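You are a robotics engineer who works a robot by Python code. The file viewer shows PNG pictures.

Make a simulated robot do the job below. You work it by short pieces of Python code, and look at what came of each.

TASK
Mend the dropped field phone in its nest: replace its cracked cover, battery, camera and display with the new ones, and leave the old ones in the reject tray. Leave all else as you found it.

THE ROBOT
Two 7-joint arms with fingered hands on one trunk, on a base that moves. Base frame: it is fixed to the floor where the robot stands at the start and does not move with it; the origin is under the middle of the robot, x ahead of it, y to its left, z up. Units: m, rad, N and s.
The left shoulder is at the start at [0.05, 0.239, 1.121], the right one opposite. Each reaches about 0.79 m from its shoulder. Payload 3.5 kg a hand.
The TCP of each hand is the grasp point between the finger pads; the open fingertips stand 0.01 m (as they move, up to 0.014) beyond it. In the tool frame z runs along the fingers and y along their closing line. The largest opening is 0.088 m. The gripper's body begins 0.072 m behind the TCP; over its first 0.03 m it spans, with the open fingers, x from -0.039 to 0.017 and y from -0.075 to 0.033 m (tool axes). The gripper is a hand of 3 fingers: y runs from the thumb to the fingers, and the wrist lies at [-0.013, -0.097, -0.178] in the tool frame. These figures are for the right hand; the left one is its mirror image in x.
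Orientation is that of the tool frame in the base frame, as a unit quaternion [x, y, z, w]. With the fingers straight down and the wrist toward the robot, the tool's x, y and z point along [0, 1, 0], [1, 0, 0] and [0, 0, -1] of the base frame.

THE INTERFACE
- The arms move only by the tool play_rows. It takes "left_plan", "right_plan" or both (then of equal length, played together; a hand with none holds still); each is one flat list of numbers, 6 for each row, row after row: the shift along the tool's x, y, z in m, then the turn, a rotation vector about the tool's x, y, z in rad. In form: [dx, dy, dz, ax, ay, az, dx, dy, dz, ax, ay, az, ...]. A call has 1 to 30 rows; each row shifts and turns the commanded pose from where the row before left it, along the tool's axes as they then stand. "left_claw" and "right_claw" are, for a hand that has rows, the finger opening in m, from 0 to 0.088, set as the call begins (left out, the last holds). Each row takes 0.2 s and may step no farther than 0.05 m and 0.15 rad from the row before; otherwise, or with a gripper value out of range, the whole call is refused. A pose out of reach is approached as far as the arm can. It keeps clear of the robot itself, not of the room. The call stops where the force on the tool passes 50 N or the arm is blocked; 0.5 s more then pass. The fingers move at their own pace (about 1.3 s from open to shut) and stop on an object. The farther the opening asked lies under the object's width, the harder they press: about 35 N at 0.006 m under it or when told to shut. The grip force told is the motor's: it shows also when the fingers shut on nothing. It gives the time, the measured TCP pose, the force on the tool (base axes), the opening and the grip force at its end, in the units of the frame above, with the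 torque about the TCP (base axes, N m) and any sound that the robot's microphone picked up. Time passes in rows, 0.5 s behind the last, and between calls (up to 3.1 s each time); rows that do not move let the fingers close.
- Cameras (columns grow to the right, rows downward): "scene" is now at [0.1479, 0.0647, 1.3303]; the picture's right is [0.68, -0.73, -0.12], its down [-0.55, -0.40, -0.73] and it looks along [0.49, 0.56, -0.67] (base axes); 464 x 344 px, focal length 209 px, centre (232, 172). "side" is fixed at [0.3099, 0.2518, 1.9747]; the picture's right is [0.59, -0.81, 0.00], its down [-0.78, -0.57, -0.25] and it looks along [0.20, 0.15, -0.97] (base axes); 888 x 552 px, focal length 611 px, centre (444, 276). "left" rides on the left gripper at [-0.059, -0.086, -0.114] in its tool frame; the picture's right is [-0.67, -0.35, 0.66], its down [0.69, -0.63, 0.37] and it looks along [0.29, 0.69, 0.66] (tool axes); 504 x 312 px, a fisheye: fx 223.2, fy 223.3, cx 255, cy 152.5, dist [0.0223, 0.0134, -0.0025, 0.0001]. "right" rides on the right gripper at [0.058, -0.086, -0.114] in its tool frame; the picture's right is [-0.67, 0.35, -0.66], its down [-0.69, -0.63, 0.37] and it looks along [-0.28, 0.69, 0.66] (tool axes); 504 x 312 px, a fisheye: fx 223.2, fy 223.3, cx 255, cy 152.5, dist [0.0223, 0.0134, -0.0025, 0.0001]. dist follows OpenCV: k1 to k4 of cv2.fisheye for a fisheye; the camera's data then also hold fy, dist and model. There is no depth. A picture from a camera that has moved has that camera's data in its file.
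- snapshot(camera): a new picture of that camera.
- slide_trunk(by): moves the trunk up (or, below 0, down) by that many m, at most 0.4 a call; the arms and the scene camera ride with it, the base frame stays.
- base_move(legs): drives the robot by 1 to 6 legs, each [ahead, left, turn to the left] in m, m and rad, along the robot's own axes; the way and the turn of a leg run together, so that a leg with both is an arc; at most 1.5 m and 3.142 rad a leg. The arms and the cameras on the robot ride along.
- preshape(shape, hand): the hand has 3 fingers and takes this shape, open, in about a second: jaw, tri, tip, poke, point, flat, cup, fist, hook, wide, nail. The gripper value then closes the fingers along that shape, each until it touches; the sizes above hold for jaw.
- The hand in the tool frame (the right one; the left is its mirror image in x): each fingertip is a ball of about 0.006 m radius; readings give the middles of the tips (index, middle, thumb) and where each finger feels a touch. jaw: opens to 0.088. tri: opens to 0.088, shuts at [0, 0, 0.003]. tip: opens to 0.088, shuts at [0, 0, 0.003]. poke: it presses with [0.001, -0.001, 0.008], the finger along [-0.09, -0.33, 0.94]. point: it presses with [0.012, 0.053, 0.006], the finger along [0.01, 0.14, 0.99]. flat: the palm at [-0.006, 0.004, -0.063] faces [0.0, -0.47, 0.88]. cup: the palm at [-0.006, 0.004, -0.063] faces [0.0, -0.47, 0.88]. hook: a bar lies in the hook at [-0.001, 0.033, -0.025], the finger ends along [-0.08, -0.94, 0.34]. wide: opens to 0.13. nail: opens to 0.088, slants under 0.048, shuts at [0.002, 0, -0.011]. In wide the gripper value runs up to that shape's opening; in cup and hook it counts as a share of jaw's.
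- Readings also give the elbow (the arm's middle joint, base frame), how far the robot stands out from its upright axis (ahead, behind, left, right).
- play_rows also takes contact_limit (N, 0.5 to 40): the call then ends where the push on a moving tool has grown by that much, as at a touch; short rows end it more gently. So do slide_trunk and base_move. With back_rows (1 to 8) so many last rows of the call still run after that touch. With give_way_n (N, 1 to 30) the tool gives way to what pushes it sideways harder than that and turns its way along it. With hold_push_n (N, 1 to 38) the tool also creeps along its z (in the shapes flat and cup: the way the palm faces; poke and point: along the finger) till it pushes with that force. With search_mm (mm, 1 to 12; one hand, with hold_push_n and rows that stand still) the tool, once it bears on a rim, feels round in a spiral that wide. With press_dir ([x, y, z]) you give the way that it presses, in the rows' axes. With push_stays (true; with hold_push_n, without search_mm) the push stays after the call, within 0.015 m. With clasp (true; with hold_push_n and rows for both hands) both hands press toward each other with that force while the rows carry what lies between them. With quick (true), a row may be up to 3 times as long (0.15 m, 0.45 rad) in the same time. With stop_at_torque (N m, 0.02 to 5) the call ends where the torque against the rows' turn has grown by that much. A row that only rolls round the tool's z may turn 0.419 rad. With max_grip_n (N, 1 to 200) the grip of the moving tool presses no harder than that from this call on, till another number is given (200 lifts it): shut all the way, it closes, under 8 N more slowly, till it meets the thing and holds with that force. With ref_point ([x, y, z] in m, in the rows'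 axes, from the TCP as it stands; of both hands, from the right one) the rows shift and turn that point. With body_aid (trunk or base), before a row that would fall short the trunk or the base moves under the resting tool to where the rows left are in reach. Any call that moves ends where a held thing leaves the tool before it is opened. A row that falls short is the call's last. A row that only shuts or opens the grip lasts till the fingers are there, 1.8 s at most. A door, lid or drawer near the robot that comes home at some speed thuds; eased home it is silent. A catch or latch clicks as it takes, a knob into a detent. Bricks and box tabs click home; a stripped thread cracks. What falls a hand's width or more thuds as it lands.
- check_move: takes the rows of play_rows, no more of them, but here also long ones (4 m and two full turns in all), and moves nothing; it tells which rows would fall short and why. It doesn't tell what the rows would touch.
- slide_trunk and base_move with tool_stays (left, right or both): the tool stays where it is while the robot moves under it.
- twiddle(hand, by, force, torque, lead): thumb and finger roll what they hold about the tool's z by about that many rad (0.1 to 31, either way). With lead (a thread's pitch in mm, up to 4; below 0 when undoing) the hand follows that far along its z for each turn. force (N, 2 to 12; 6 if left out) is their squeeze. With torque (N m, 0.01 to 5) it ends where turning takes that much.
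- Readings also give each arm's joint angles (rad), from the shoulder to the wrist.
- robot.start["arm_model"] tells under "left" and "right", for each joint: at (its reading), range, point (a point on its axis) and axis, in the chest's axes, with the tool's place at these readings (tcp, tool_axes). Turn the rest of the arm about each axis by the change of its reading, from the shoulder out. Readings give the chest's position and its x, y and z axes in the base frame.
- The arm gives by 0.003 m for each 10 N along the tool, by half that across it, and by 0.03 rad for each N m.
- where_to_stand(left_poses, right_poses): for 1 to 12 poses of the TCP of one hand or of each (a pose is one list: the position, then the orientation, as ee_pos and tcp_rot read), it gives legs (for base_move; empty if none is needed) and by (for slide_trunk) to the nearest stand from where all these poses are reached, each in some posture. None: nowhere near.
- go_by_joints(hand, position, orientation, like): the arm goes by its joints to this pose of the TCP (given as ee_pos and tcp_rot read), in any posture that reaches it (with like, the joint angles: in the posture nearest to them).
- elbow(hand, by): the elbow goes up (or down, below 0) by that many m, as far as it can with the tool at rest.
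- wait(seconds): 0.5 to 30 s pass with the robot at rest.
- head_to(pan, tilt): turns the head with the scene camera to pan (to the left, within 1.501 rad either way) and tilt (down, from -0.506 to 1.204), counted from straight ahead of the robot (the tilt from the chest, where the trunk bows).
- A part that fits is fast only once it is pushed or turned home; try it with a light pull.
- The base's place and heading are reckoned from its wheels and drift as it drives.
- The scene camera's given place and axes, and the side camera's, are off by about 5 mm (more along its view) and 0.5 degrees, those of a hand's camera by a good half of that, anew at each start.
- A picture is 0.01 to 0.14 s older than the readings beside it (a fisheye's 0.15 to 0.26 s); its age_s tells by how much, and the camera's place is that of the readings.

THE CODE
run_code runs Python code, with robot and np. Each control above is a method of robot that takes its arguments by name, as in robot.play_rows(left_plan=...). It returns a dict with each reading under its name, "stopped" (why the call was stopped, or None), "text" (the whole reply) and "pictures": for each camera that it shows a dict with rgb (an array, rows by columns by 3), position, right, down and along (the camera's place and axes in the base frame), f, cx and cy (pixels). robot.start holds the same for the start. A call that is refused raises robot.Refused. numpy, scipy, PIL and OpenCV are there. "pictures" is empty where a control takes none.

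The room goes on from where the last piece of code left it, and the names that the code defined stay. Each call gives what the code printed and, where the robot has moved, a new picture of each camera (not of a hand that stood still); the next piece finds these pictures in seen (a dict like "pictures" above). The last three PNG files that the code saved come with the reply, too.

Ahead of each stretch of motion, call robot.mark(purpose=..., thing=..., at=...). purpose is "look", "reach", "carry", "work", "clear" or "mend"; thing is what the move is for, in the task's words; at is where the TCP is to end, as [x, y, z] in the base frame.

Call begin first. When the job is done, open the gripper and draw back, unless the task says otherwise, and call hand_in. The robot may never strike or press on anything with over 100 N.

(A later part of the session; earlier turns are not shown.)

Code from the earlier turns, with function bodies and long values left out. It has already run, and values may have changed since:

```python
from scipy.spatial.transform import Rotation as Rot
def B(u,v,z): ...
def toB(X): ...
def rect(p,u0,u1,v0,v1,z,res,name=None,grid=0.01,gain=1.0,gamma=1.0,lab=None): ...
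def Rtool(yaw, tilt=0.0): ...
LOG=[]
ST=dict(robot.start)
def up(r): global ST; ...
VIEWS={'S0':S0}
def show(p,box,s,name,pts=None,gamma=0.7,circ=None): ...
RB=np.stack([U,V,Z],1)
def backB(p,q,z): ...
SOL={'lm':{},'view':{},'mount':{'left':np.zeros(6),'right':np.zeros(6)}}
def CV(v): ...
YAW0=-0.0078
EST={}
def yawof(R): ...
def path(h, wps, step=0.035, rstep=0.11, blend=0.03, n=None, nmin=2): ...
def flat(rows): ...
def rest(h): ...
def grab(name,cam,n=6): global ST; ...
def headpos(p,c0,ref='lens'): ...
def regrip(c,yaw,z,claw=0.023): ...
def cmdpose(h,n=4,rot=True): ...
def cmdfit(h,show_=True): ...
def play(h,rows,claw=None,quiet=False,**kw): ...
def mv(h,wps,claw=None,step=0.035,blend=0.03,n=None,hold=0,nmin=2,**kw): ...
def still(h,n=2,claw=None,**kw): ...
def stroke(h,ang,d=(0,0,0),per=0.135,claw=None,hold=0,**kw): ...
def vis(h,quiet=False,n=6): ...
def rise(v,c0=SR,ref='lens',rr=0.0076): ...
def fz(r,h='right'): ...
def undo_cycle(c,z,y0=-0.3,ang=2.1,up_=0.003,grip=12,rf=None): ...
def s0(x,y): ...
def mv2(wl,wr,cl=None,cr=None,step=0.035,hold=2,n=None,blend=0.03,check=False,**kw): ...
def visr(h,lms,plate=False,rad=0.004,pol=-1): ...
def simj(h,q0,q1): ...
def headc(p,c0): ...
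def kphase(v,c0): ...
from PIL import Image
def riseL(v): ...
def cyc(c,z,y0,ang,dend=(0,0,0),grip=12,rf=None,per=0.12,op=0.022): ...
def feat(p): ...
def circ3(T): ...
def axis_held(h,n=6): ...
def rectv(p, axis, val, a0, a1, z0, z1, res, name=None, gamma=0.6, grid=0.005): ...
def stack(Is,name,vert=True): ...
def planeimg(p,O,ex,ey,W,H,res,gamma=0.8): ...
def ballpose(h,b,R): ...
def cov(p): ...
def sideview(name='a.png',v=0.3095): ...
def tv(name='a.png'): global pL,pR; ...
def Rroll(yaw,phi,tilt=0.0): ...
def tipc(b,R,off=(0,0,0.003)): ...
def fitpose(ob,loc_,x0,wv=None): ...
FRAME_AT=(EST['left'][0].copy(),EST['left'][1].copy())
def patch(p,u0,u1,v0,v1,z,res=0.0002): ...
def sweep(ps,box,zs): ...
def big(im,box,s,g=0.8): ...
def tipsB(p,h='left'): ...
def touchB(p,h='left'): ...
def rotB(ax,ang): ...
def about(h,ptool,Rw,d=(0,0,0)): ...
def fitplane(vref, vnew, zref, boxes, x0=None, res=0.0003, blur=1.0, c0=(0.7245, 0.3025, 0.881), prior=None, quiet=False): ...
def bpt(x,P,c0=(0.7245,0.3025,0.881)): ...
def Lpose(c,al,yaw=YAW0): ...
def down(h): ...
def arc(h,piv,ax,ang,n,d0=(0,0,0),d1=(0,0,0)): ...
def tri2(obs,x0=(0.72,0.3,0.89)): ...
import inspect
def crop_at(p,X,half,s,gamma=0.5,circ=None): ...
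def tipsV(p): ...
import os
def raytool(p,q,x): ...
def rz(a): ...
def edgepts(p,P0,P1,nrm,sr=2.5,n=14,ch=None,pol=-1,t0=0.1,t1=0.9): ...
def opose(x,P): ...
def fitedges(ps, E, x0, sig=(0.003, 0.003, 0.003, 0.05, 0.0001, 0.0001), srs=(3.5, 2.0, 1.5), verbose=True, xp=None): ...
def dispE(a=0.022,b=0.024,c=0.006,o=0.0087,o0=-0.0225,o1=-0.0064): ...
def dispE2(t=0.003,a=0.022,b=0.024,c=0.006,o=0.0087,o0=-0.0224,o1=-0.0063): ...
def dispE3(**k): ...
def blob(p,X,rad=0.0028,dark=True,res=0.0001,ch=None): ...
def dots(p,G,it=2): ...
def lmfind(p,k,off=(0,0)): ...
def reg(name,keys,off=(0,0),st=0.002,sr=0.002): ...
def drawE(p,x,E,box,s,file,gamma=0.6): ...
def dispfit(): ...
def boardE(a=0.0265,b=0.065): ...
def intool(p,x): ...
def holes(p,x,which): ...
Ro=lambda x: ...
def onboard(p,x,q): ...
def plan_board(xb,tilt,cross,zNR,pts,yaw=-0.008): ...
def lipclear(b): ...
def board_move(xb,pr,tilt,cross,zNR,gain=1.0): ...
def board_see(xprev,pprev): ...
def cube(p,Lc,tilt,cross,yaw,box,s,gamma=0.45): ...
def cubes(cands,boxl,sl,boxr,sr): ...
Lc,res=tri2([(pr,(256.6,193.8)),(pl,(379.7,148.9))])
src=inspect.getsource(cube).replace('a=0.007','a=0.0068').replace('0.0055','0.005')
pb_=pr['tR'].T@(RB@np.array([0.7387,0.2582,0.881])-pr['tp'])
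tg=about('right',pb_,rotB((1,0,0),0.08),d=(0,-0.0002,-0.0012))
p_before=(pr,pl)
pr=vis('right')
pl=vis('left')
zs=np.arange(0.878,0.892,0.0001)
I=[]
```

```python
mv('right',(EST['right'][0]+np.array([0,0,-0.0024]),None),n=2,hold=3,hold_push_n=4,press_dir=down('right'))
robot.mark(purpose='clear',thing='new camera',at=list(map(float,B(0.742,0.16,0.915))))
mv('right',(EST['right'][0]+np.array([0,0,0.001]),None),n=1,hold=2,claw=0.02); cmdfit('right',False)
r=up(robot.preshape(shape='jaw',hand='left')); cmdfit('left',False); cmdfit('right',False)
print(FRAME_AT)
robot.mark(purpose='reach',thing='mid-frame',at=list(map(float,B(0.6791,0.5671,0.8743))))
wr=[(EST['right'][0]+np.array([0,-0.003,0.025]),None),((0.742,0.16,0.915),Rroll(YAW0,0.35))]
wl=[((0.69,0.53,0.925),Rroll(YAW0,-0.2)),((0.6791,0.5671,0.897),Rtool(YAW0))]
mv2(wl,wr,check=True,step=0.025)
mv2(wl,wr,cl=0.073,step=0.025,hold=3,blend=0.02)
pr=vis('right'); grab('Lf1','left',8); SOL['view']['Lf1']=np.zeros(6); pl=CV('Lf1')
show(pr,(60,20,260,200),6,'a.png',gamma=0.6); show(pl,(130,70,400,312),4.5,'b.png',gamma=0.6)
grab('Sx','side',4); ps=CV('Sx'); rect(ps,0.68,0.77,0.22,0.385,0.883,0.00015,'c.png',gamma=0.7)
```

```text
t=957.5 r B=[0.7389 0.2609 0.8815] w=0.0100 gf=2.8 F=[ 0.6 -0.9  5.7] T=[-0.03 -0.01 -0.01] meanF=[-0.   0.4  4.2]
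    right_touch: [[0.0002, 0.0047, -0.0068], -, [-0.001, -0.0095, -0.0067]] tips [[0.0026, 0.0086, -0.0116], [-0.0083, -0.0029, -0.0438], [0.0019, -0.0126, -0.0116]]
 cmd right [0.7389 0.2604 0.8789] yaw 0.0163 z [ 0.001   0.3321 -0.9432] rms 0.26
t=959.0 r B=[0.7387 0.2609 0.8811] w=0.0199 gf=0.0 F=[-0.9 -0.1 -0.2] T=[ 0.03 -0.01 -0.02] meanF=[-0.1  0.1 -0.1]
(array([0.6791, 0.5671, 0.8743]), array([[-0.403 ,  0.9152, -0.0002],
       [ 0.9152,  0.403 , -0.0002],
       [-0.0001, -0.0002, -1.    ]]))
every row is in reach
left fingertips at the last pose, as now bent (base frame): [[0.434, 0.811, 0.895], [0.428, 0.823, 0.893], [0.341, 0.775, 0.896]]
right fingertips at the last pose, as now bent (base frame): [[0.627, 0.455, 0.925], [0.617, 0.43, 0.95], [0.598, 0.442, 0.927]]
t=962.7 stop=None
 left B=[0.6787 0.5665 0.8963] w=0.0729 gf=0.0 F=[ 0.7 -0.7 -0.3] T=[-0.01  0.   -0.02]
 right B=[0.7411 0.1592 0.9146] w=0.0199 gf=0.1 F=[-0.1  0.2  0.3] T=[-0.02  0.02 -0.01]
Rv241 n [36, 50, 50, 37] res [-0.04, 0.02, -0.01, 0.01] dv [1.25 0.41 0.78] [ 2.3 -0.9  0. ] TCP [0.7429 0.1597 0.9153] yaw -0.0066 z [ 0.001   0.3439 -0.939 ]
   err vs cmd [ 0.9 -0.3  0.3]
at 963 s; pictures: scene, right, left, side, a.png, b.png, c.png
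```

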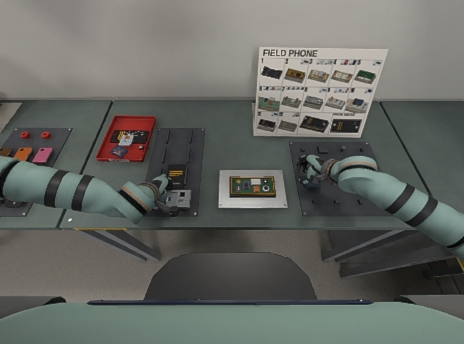

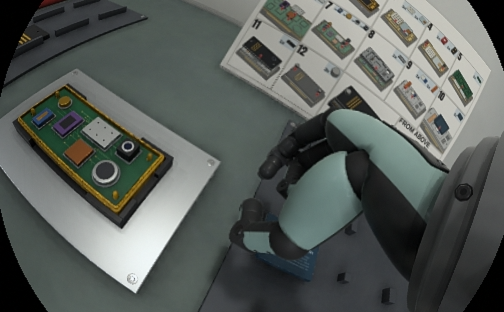

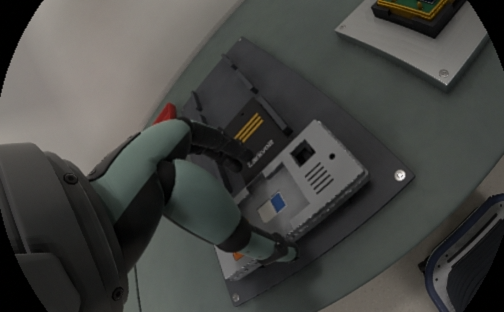

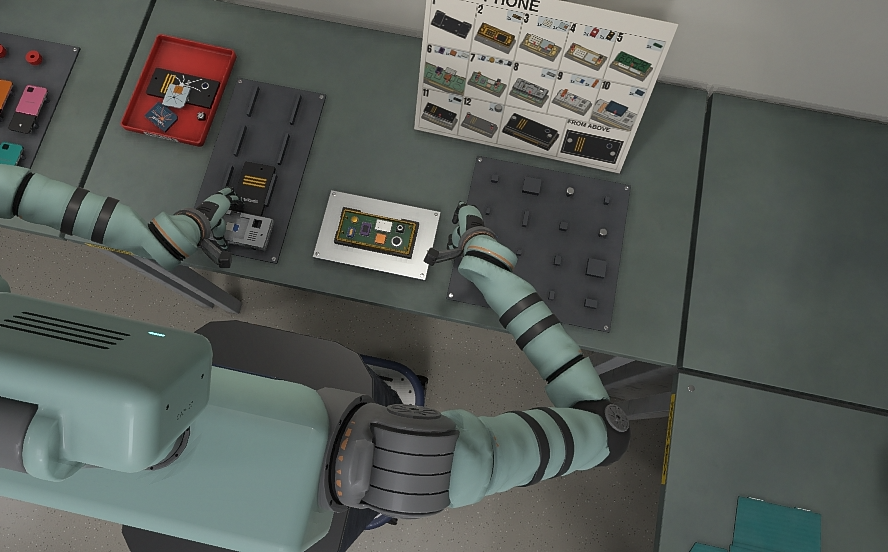

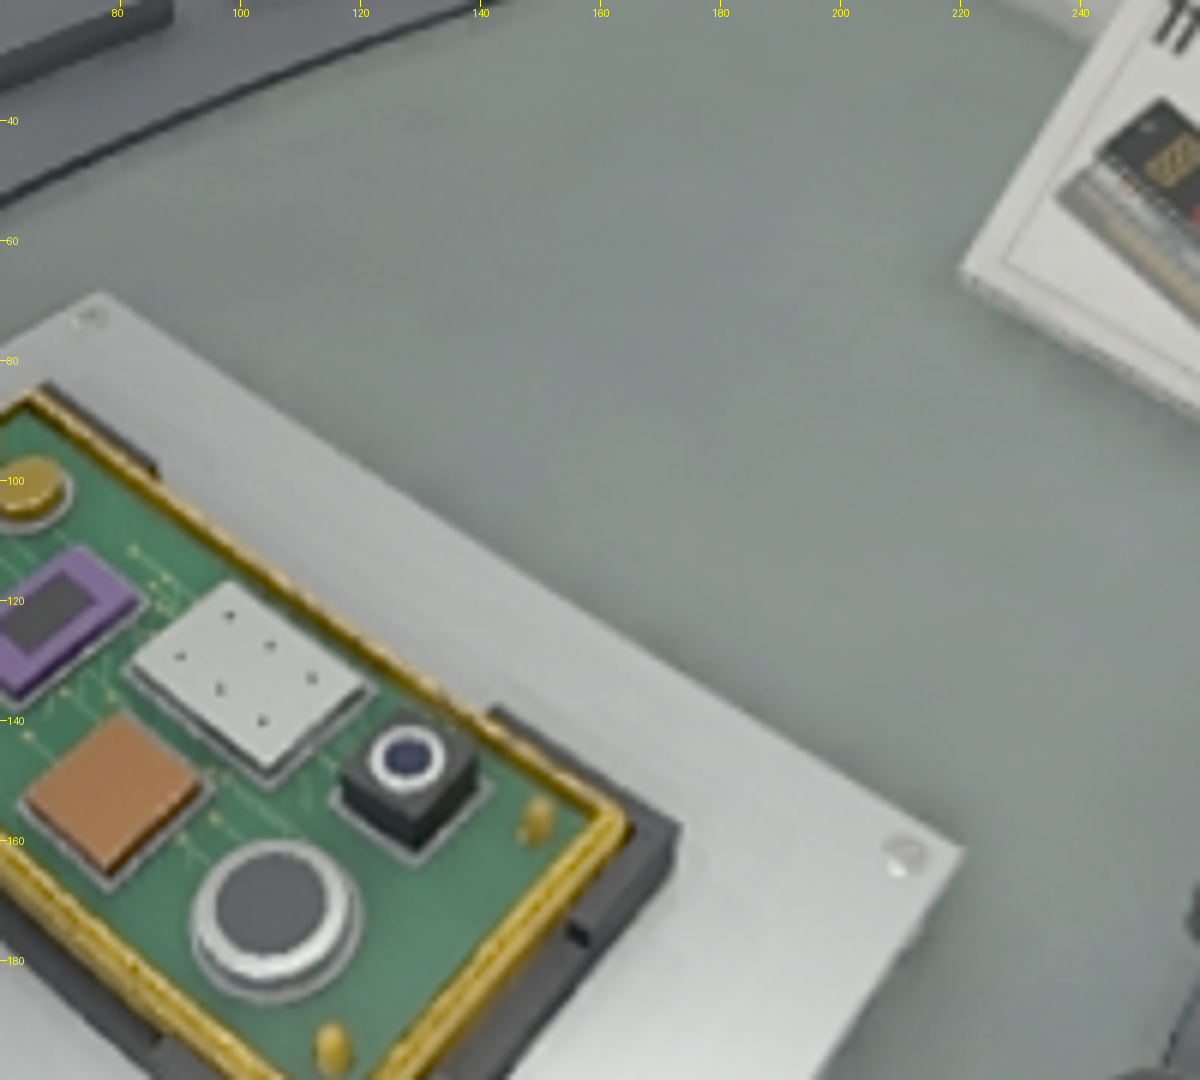

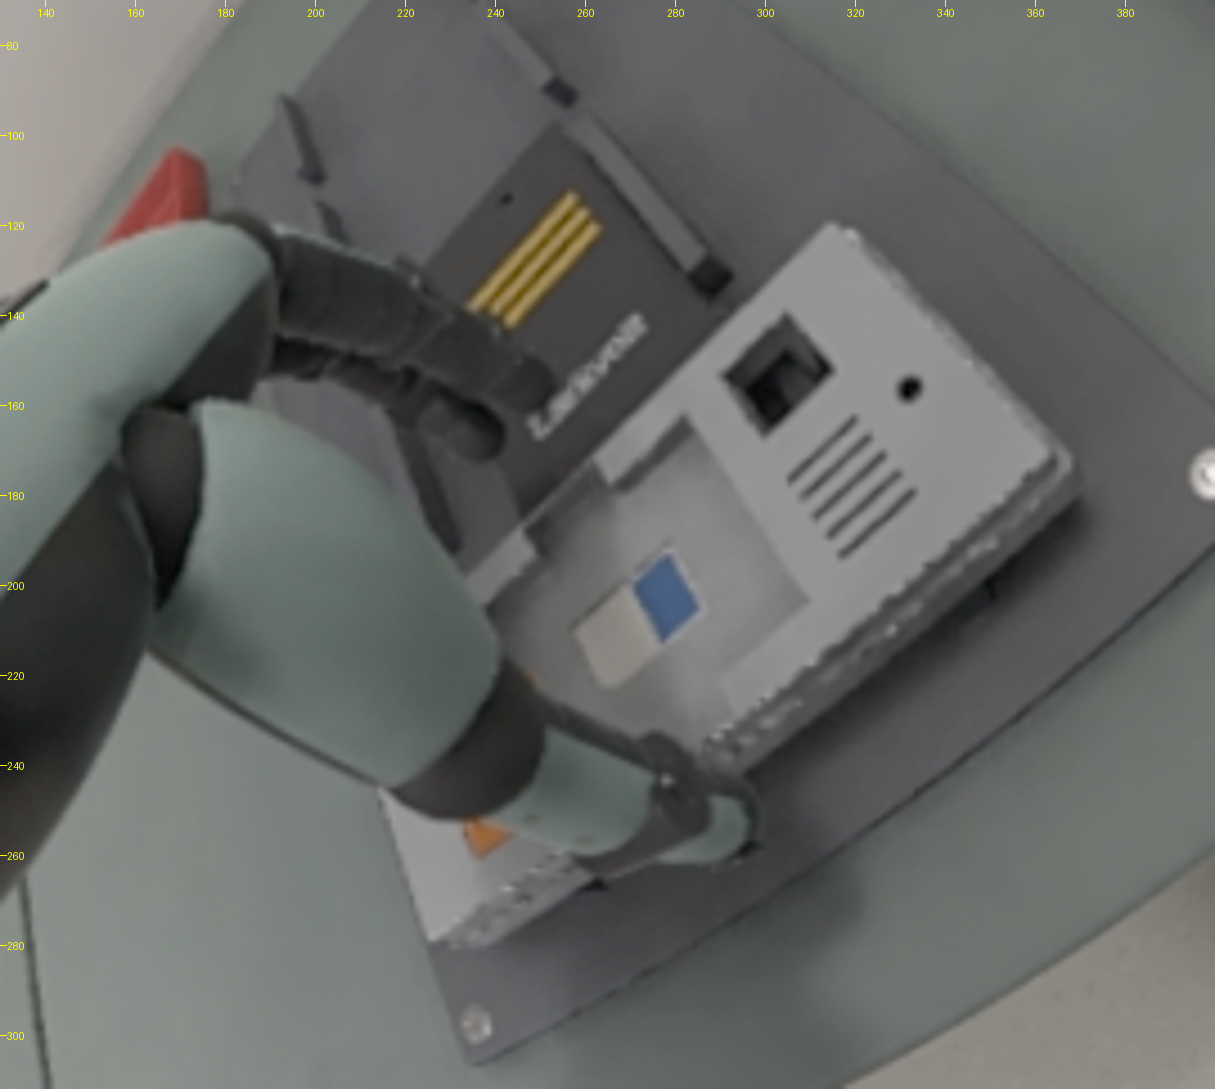

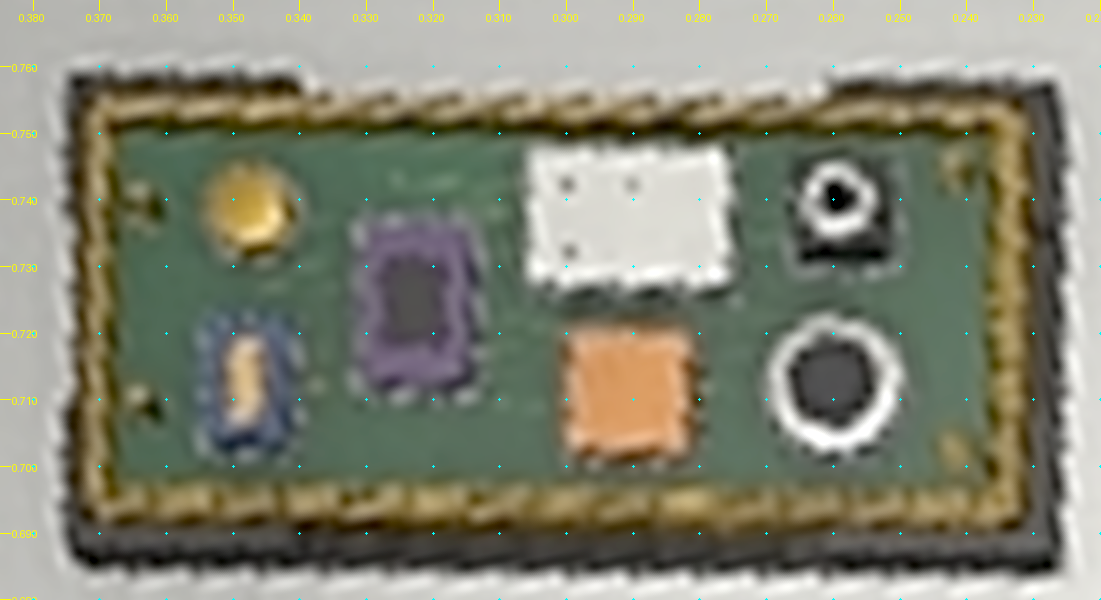

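```python
for r in LOG:
    for l in r['text'].split('\n'):
        if 'heard' in l: print(round(r['time_s'],1),l,'| L',r.get('left_shape'),np.round(toB(r['left_ee_pos']),3) if 'left_ee_pos' in r else '', 'R',np.round(toB(r['right_ee_pos']),3) if 'right_ee_pos' in r else '')
for k,v in VIEWS.items():
    if v.get('cam')=='left' and 'w' in v and 0.05<v['w']<0.08 and v['tips'][1][2]>-0.01: print(k,round(v['w'],4),toB(v['ee']))
```

```text
530.1 heard: pop, pop | L jaw [0.725 0.304 0.9  ] R [0.737 0.177 0.864]
594.7 heard: pop | L tip [0.725 0.311 0.907] R [0.736 0.221 0.888]
599.7 heard: snap | L tip [0.838 0.676 0.925] R [0.736 0.159 0.916]
662.0 heard: pop | L jaw [0.723 0.301 0.894] R [0.737 0.176 0.86 ]
693.5 heard: pop | L nail [0.737 0.262 0.884] R [0.737 0.192 0.862]
949.2 heard: snap | L nail [0.726 0.426 0.924] R [0.739 0.261 0.881]
Lv41 0.0771 [0.7234 0.3032 0.9242]
Lv42 0.0697 [0.7235 0.3023 0.8969]
Lv43 0.0609 [0.7245 0.3035 0.8963]
Lv44 0.0602 [0.7251 0.3014 0.9012]
Lv46 0.0584 [0.7245 0.3023 0.8989]
Lv48 0.0587 [0.7239 0.3019 0.8959]
Lv51 0.0761 [0.726  0.3033 0.8949]
Lv52 0.0571 [0.7249 0.3046 0.8946]
Lv53 0.0563 [0.7251 0.3031 0.8969]
Lv55 0.0563 [0.7246 0.3048 0.8945]
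Lv57 0.054 [0.7247 0.3044 0.9   ]
Lv59 0.0558 [0.7237 0.3025 0.9169]
Lt1 0.0559 [0.9546 0.7656 0.8929]
Lt2 0.0558 [0.9531 0.7631 0.8639]
Lv105 0.0745 [0.7266 0.3    0.8889]
Lv107 0.0745 [0.7233 0.2982 0.8878]
Lv109 0.0527 [0.7227 0.2986 0.8874]
Lv110 0.0555 [0.7229 0.3008 0.8941]
Lv112 0.0542 [0.7226 0.2997 0.927 ]
Lm1 0.0545 [0.68   0.5646 0.8877]
Lm2 0.0541 [0.6792 0.5668 0.8744]
Lq1 0.0734 [0.7019 0.4606 0.9291]
Lf1 0.0729 [0.6787 0.5665 0.8963]
at 963 s; pictures: none, as the robot has not moved
```

```python
cmdfit('left',False)
mv('left',((0.6793,0.5673,0.8745),Rtool(YAW0)),n=4,hold=2)
grab('Lf2','left',8); SOL['view']['Lf2']=np.zeros(6); pl=CV('Lf2')
for n in ('Lm2',):
    if n not in SOL['view']: SOL['view'][n]=np.zeros(6)
I=[]
for p in (CV('Lm2'),pl,CV('Lv109')):
    show(p,(180,90,400,312),2.6,'tmp.png',gamma=0.6); I.append(Image.open('tmp.png').copy())
stack(I,'a.png',vert=False); os.remove('tmp.png')
```

```text
t=963.9 l B=[0.6787 0.5685 0.8732] w=0.0729 gf=0.1 F=[-0.9  0.1 -0.6] T=[ 0.03 -0.03  0.01] meanF=[ 0.2  0.  -0.1]
at 964 s; pictures: scene, left, side, a.png
```

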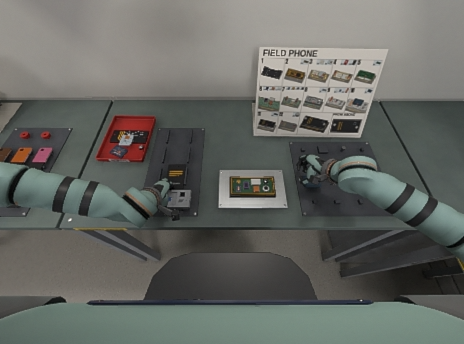

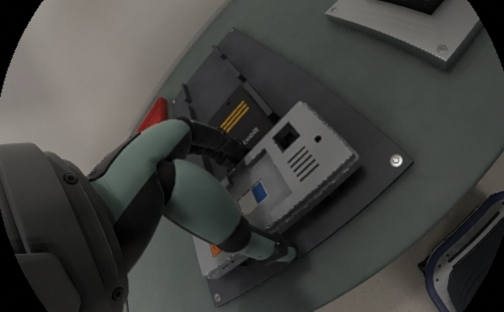

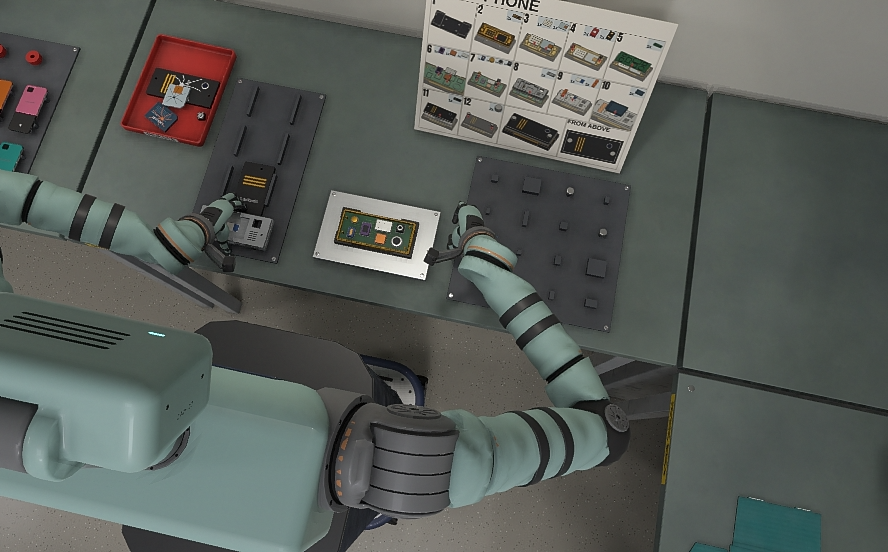

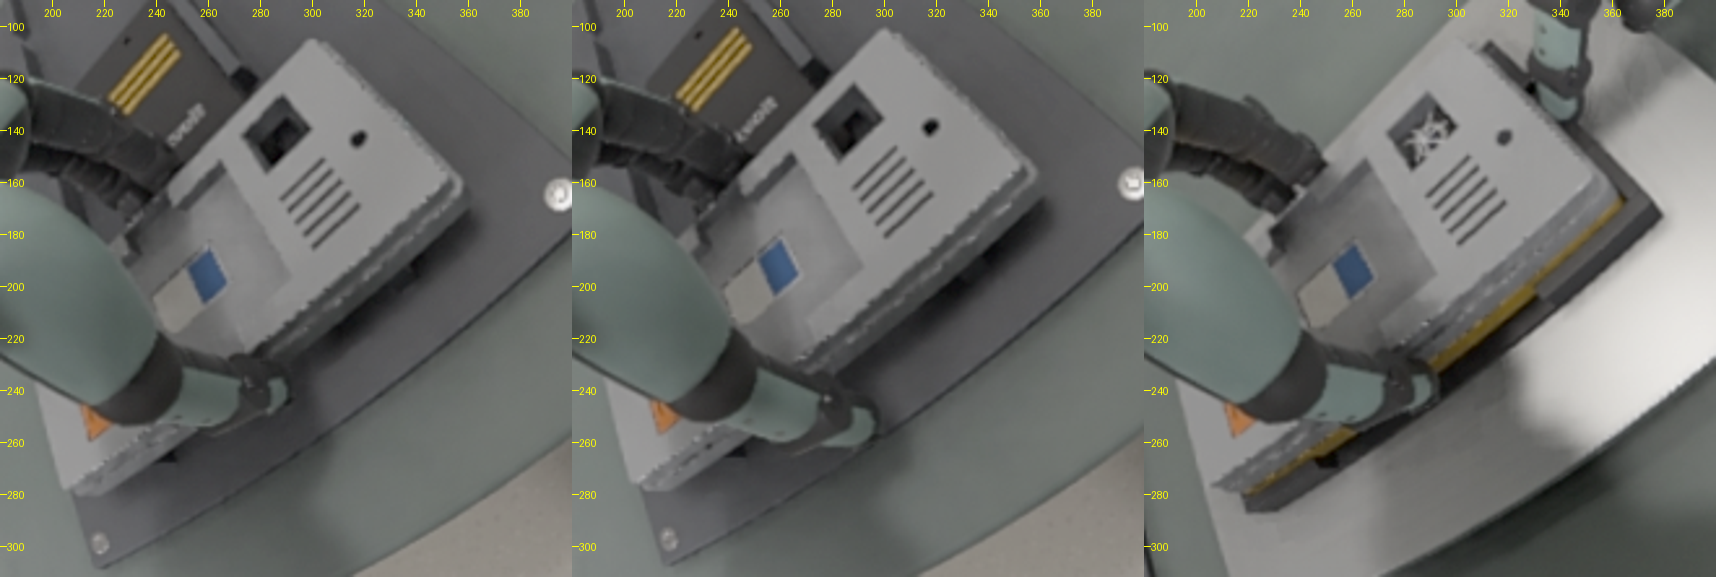

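```python
pref=CV('Lv109'); print(toB(pref['tp']),toB(CV('Lv107')['tp']))
rect(pref,0.688,0.762,0.225,0.38,0.8935,0.00014,'a.png',gamma=0.6,grid=0.005)
FB=[(0.701,0.728,0.238,0.270,0.8935),(0.727,0.752,0.240,0.274,0.8935),(0.714,0.734,0.284,0.312,0.8875),(0.701,0.712,0.262,0.285,0.8935)]
d0=toB(pl['tp'])-toB(pref['tp']); print(d0)
xf=fitplane('Lv109','Lf2',0.8935,FB,x0=np.r_[d0+np.array([0.001,-0.001,0.001]),0,0,0],prior=(np.r_[d0,0,0,0],np.array([0.05]*3+[0.02,0.02,0.2])))
print('frame minus hand, mm',np.round((xf[:3]-d0)*1e3,1))
```

```text
[0.7241 0.2979 0.8878] [0.7247 0.2968 0.887 ]
[-0.0463  0.2709 -0.0145]
Lf2 d mm [-47.6  269.32 -10.72] rot [-0.002   0.0158  0.0087] rms 0.42
frame minus hand, mm [-1.3 -1.6  3.7]
at 964 s; pictures: a.png
```

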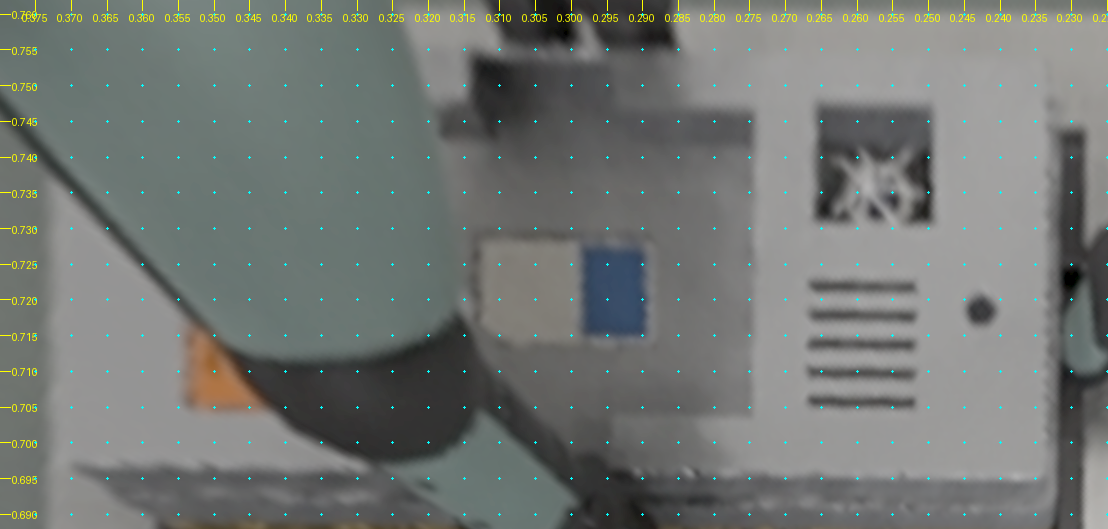

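```python
cmdfit('left',False)
r=mv('left',(EST['left'][0]+np.array([0,-0.0008,0.0016]),None),n=1,hold=5,claw=0.045,max_grip_n=12)
cmdfit('left',False)
if all(t is not None for t in r['left_touch']):
    robot.mark(purpose='carry',thing='mid-frame',at=list(map(float,B(0.7241,0.298,0.888))))
    wps=[(EST['left'][0]+np.array([0,-0.002,0.035]),None),((0.71,0.40,0.925),None),((0.7231,0.305,0.918),None),((0.7231,0.2995,0.9005),None)]
    mv('left',wps,step=0.026,blend=0.025,hold=3)
    pl=vis('left'); pr=vis('right')
    d0=toB(pl['tp'])-toB(pref['tp'])
    xf=fitplane('Lv109',pl['name'],0.8935,FB,x0=np.r_[d0,0,0,0],prior=(np.r_[d0,0,0,0],np.array([0.05]*3+[0.05,0.05,0.2])))
    print('frame minus hand, mm',np.round((xf[:3]-d0)*1e3,1))
    show(pl,(180,80,400,312),5,'a.png',gamma=0.6); show(pr,(5,55,205,240),6,'b.png',gamma=0.6)
```

```text
t=965.2 l B=[0.6786 0.5674 0.8748] w=0.0586 gf=12.3 F=[0.3 1.4 0. ] T=[ 0.02  0.01 -0.03] meanF=[-0.4 -0.   0. ]
    left_touch: [[-0.0048, 0.0309, 0.0038], [0.0089, 0.0314, 0.0027], [0.0003, -0.0312, 0.0016]] tips [[-0.0047, 0.0344, 0.0028], [0.0095, 0.035, 0.0034], [-0.0004, -0.0356, 0.003]]
t=968.7 l B=[0.721  0.2998 0.9001] w=0.0585 gf=12.2 F=[-0.4 -0.4 -1.5] T=[-0.02  0.02  0.06] meanF=[ 0.1 -0.1 -0.6]
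    left_touch: [[-0.0053, 0.0311, 0.0028], [0.0088, 0.0309, 0.0031], [-0.0007, -0.031, 0.0033]] tips [[-0.0051, 0.0331, 0.0045], [0.0096, 0.034, 0.0023], [-0.0014, -0.0351, 0.0037]]
Lv242 n [37, 11, 50, 16] res [-0.03, 0.04, -0.0, 0.0] dv [ 0.73 -0.69  0.57] [1.1 1.7 0.1] TCP [0.7222 0.299  0.9009] yaw -0.0096 z [-0.0038  0.0009 -1.    ]
   err vs cmd [-0.9 -0.5  0.4]
Rv243 n [35, 47, 50, 10] res [-0.06, -0.0, 0.02, 0.03] dv [0.85 0.26 0.46] [ 1.3 -0.8  1.4] TCP [0.7427 0.1593 0.915 ] yaw -0.0066 z [ 0.0035  0.3453 -0.9385]
   err vs cmd [ 0.7 -0.7 -0. ]
Lv242 d mm [-3.6   1.38 13.21] rot [-0.1628  0.0075  0.0301] rms 0.31
frame minus hand, mm [-1.6  0.3  0.2]
at 969 s; pictures: scene, left, side, a.png, b.png
```

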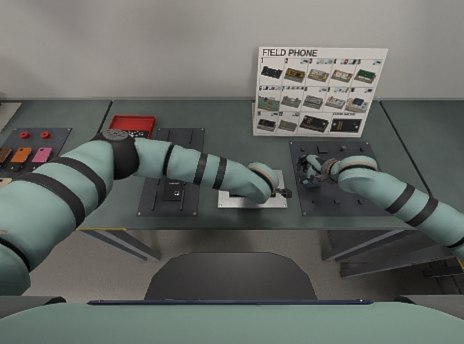

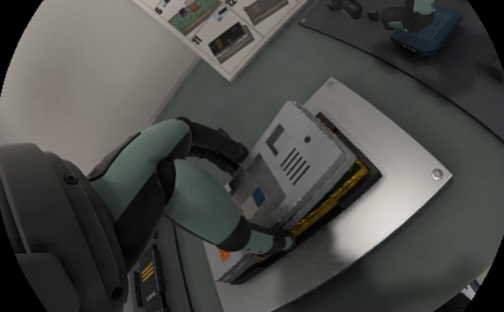

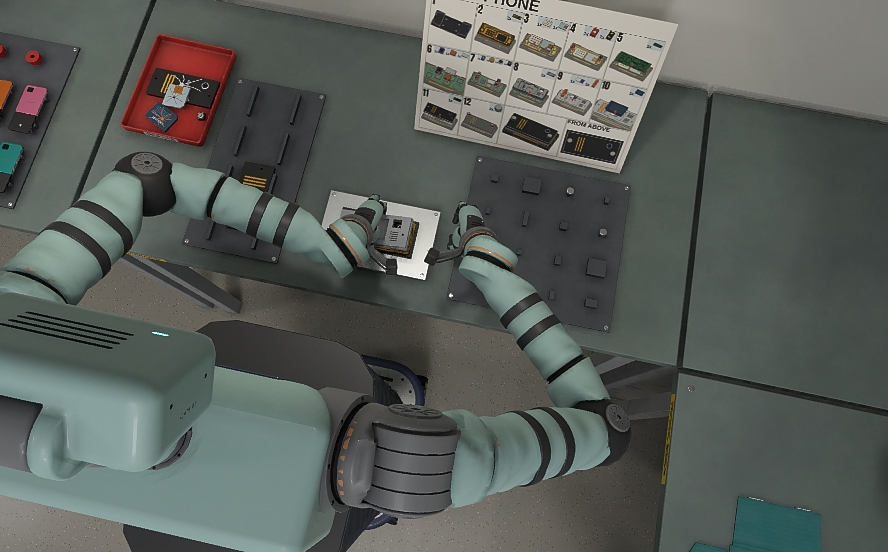

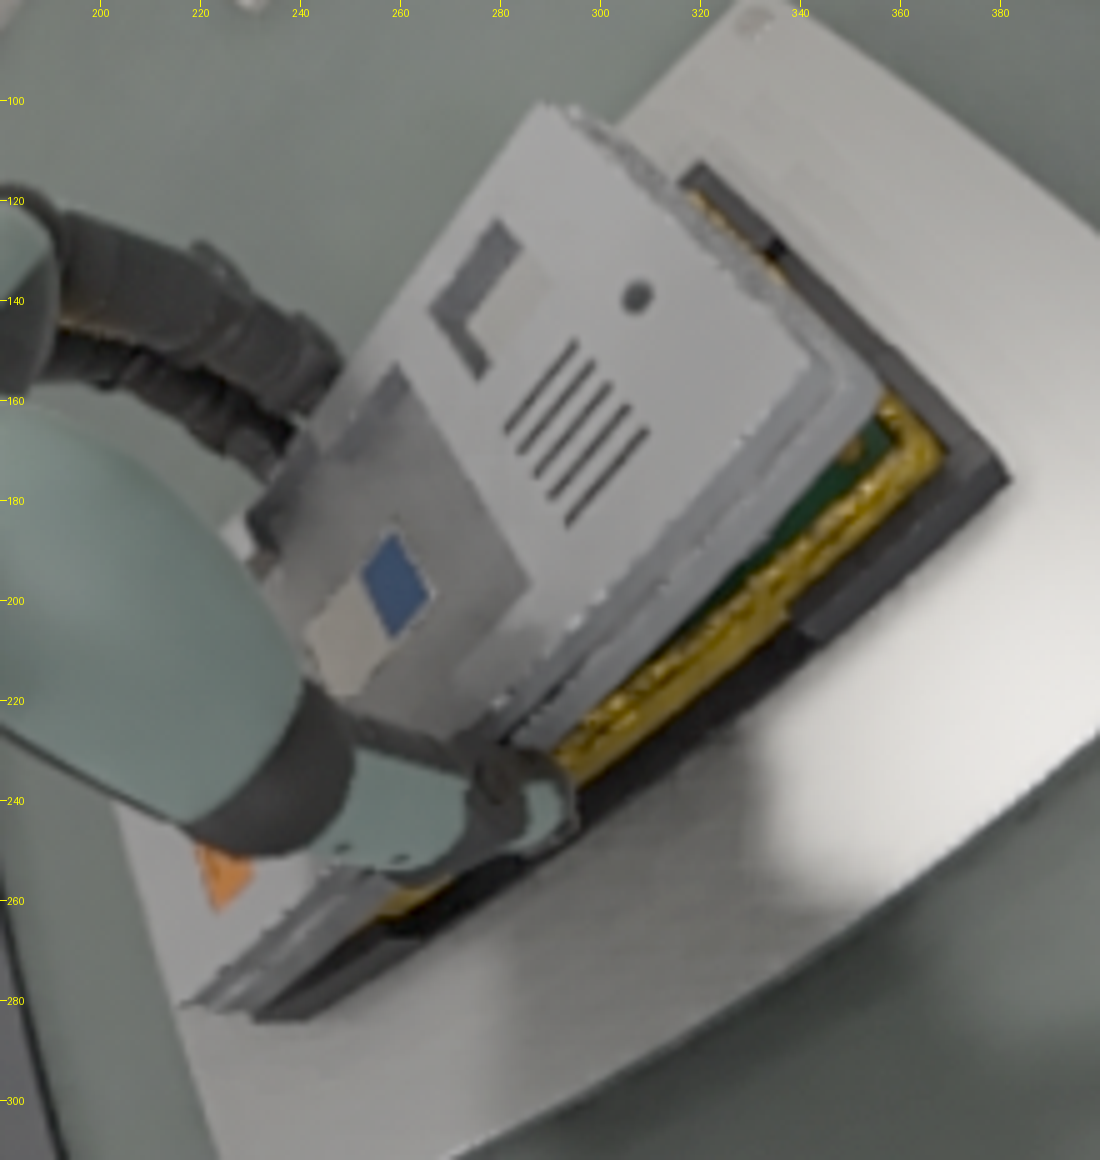

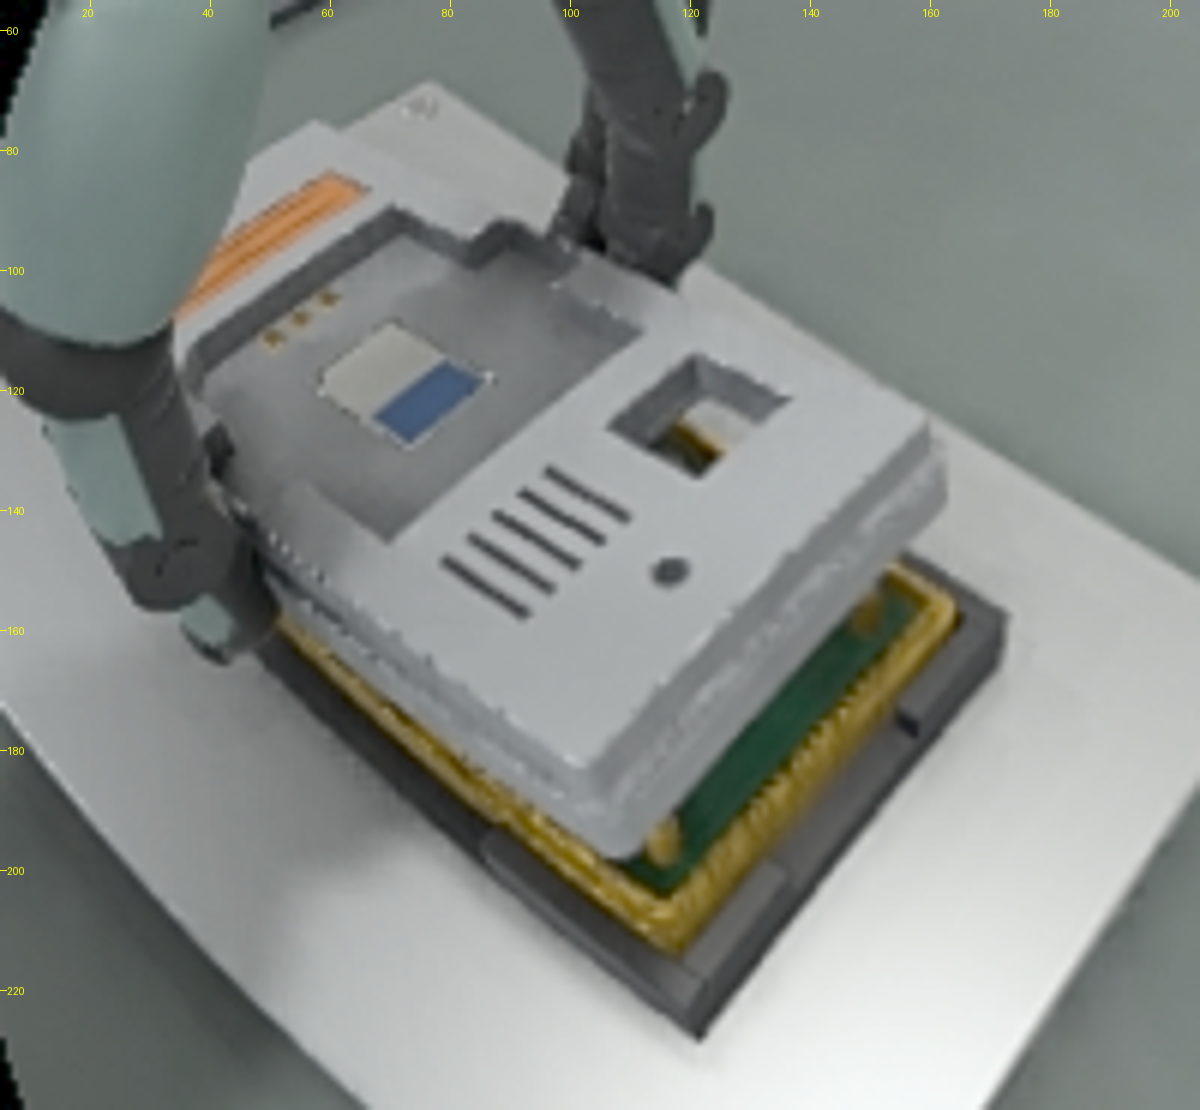

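```python
pl=vis('left'); pr=vis('right')
print(pl['name'],pr['name'])
Image.fromarray((255*(pl['rgb']/255.)**0.7).astype(np.uint8)).resize((1512,936),Image.BICUBIC).save('a.png')
Image.fromarray((255*(pr['rgb']/255.)**0.7).astype(np.uint8)).resize((1512,936),Image.BICUBIC).save('b.png')
print(xf)
x2=fitplane('Lv109',pl['name'],0.8935,FB,xf)
print(ST['left_grip_width'], ST['left_fingertips'], [ (k,ST[k]) for k in ST if 'touch' in k])
```

```text
Lv244 n [37, 10, 50, 16] res [-0.04, 0.05, 0.01, 0.02] dv [ 0.73 -0.69  0.56] [1.2 1.8 0.2] TCP [0.7222 0.299  0.9009] yaw -0.0095 z [-0.0039  0.001  -1.    ]
   err vs cmd [-0.9 -0.5  0.4]
Rv245 n [35, 47, 50, 10] res [-0.06, -0.02, 0.04, 0.04] dv [0.85 0.26 0.46] [ 1.3 -0.8  1.3] TCP [0.7427 0.1593 0.915 ] yaw -0.0066 z [ 0.0035  0.3453 -0.9385]
   err vs cmd [ 0.7 -0.7 -0. ]
Lv244 Rv245
[-0.0036  0.0014  0.0132 -0.1628  0.0075  0.0301]
Lv244 d mm [-3.6   1.38 13.2 ] rot [-0.1628  0.0076  0.0301] rms 0.30
0.0585 [[-0.0051, 0.0331, 0.0045], [0.0096, 0.034, 0.0023], [-0.0014, -0.0351, 0.0037]] [('left_touch', [[-0.0053, 0.0311, 0.0028], [0.0088, 0.0309, 0.0031], [-0.0007, -0.031, 0.0033]])]
at 969 s; pictures: a.png, b.png
```

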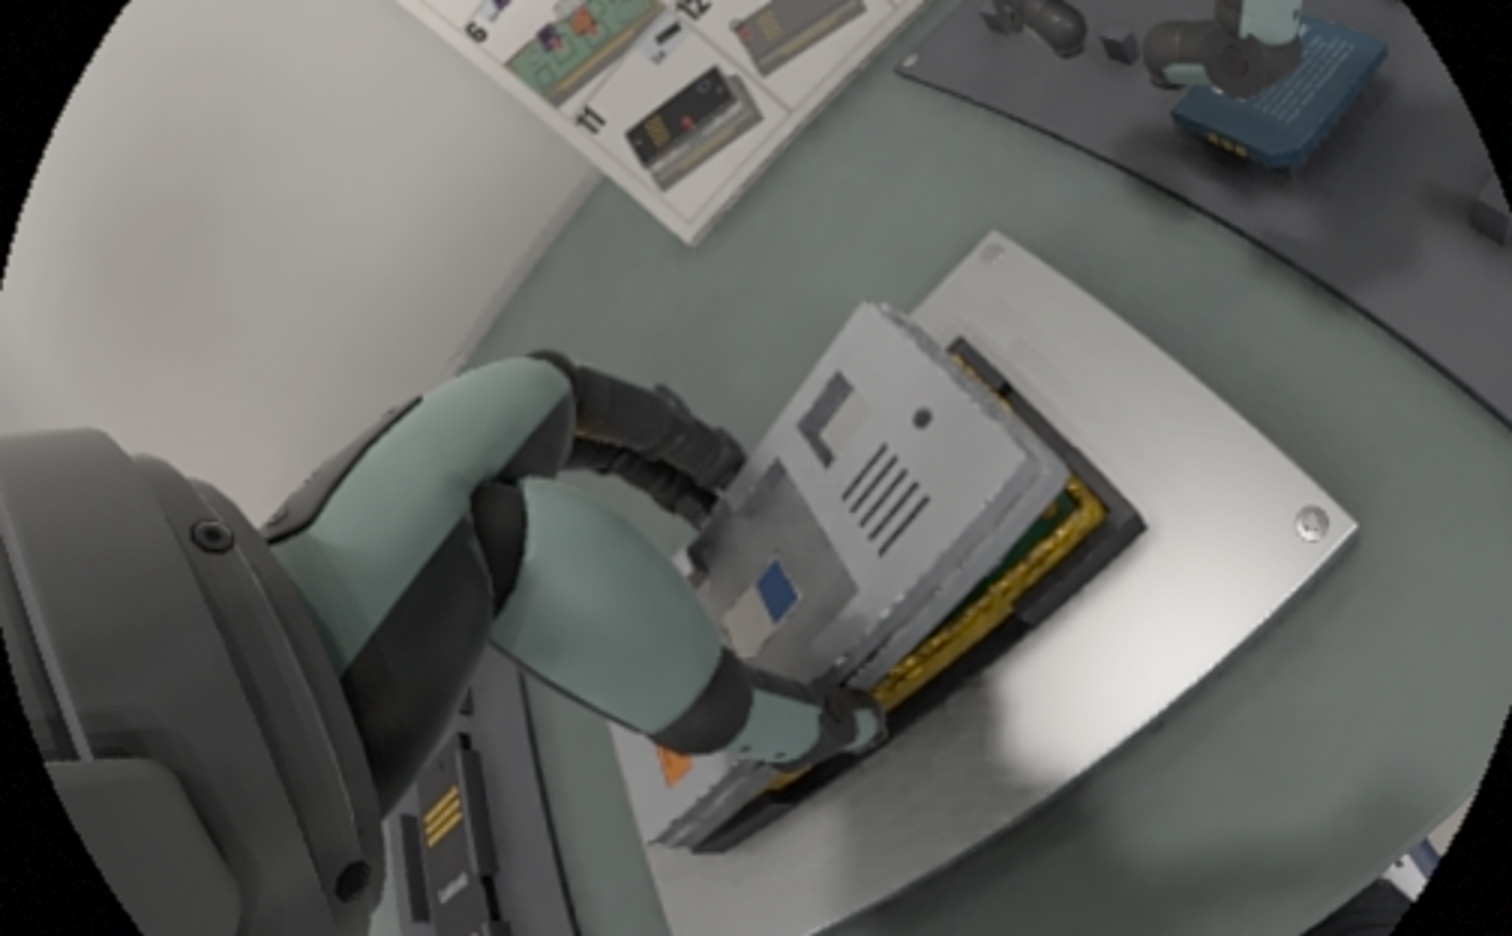

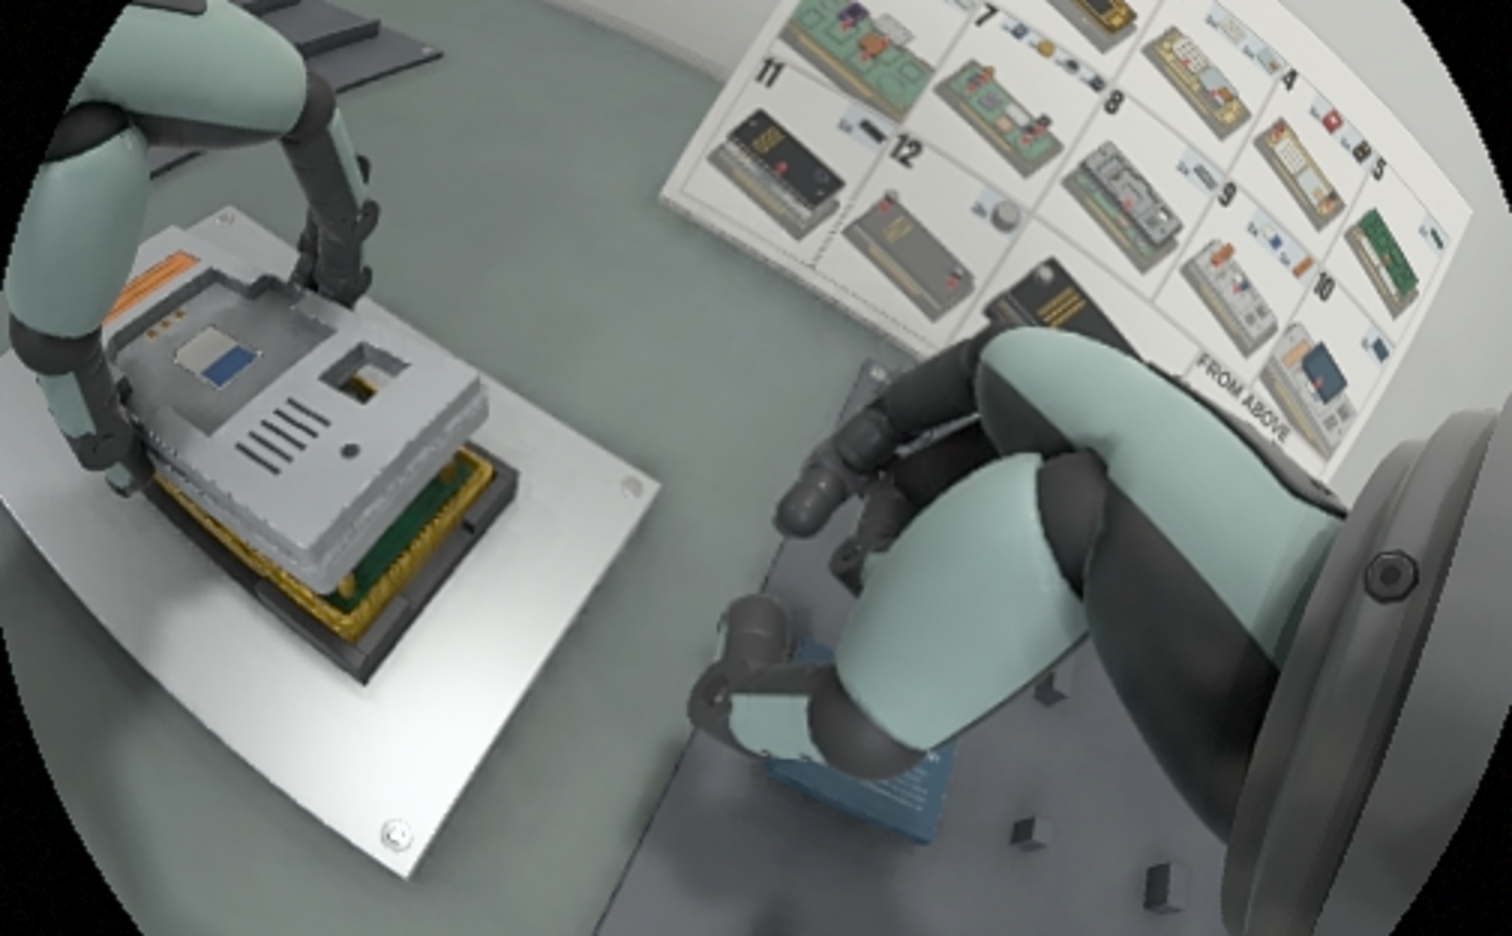

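```python
c0=np.array([0.7245,0.3025,0.881])
def corr(h,x,dz,c0=c0,dxy=(0,0)):
    p,R=EST[h]; Rb=Rot.from_rotvec(x[3:]).as_matrix().T
    return (Rb@(p-c0-x[:3])+c0+np.array([dxy[0],dxy[1],dz]), RB@Rb@RB.T@R)
tg=corr('left',x2,0.010)
print(tg[0], yawof(tg[1]), toB(tg[1][:,2]))
rows,end=path('left',[tg],step=0.01,blend=0.0,n=5)
print(robot.check_move(left_plan=flat(rows))['text'])
```

```text
[0.7265 0.2971 0.8965] -0.03822997570526411 [ 0.0099  0.1616 -0.9868]
every row is in reach
left fingertips at the last pose, as now bent (base frame): [[0.574, 0.578, 0.892], [0.569, 0.59, 0.895], [0.509, 0.555, 0.893]]
at 969 s; pictures: scene, side
```

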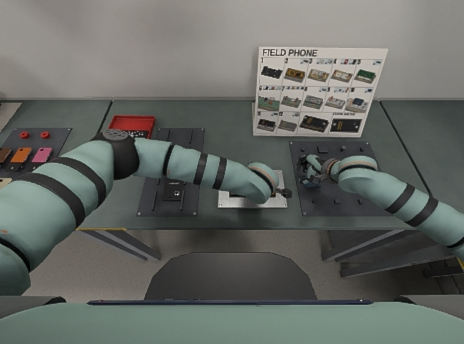

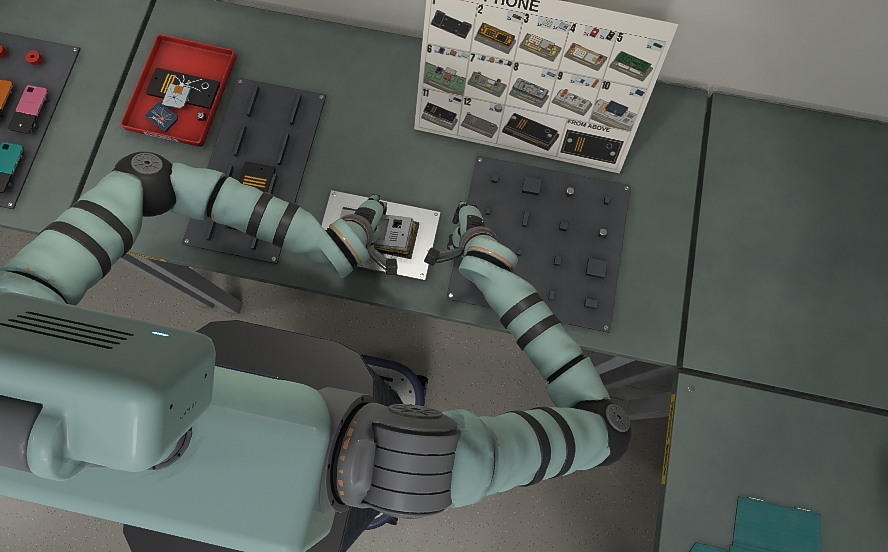

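```python
robot.mark(purpose='carry',thing='mid-frame',at=list(B(*tg[0])))
r=mv('left',[tg],n=4,hold=2,blend=0.0)
pl=vis('left'); pr=vis('right')
x3=fitplane('Lv109',pl['name'],0.8935,FB,np.array([0,0,0.010,-0.02,0,0]))
Image.fromarray((255*(pl['rgb']/255.)**0.7).astype(np.uint8)).resize((1512,936),Image.BICUBIC).save('a.png')
show(pr,(0,50,240,260),5,'b.png')
```

```text
t=970.2 l B=[0.7264 0.2985 0.8964] w=0.0585 gf=12.2 F=[-0.3  0.8 -0.9] T=[-0.01  0.02  0.  ] meanF=[ 0.2  0.3 -0.3]
    left_touch: [[-0.0052, 0.0313, 0.002], [0.0087, 0.0316, 0.0029], [0.0004, -0.031, 0.0025]] tips [[-0.0051, 0.0331, 0.0045], [0.0089, 0.0349, 0.003], [0.0003, -0.0351, 0.0029]]
Lv246 n [35, 10, 50, 13] res [-0.11, 0.06, 0.02, 0.06] dv [ 0.84 -1.41 -0.28] [ 0.8  1.5 -0.2] TCP [0.7265 0.2967 0.8954] yaw -0.0383 z [ 0.0062  0.1664 -0.9861]
   err vs cmd [-0.  -0.4 -1.1]
Rv247 n [35, 43, 50, 10] res [-0.07, 0.01, -0.0, 0.08] dv [0.94 0.31 0.33] [ 1.4 -0.5  1.2] TCP [0.7428 0.1593 0.9149] yaw -0.0068 z [ 0.0034  0.3455 -0.9384]
   err vs cmd [ 0.8 -0.7 -0.1]
Lv246 d mm [1.74 0.91 7.66] rot [-0.0106  0.0065 -0.0178] rms 0.51
at 970 s; pictures: scene, left, side, a.png, b.png
```

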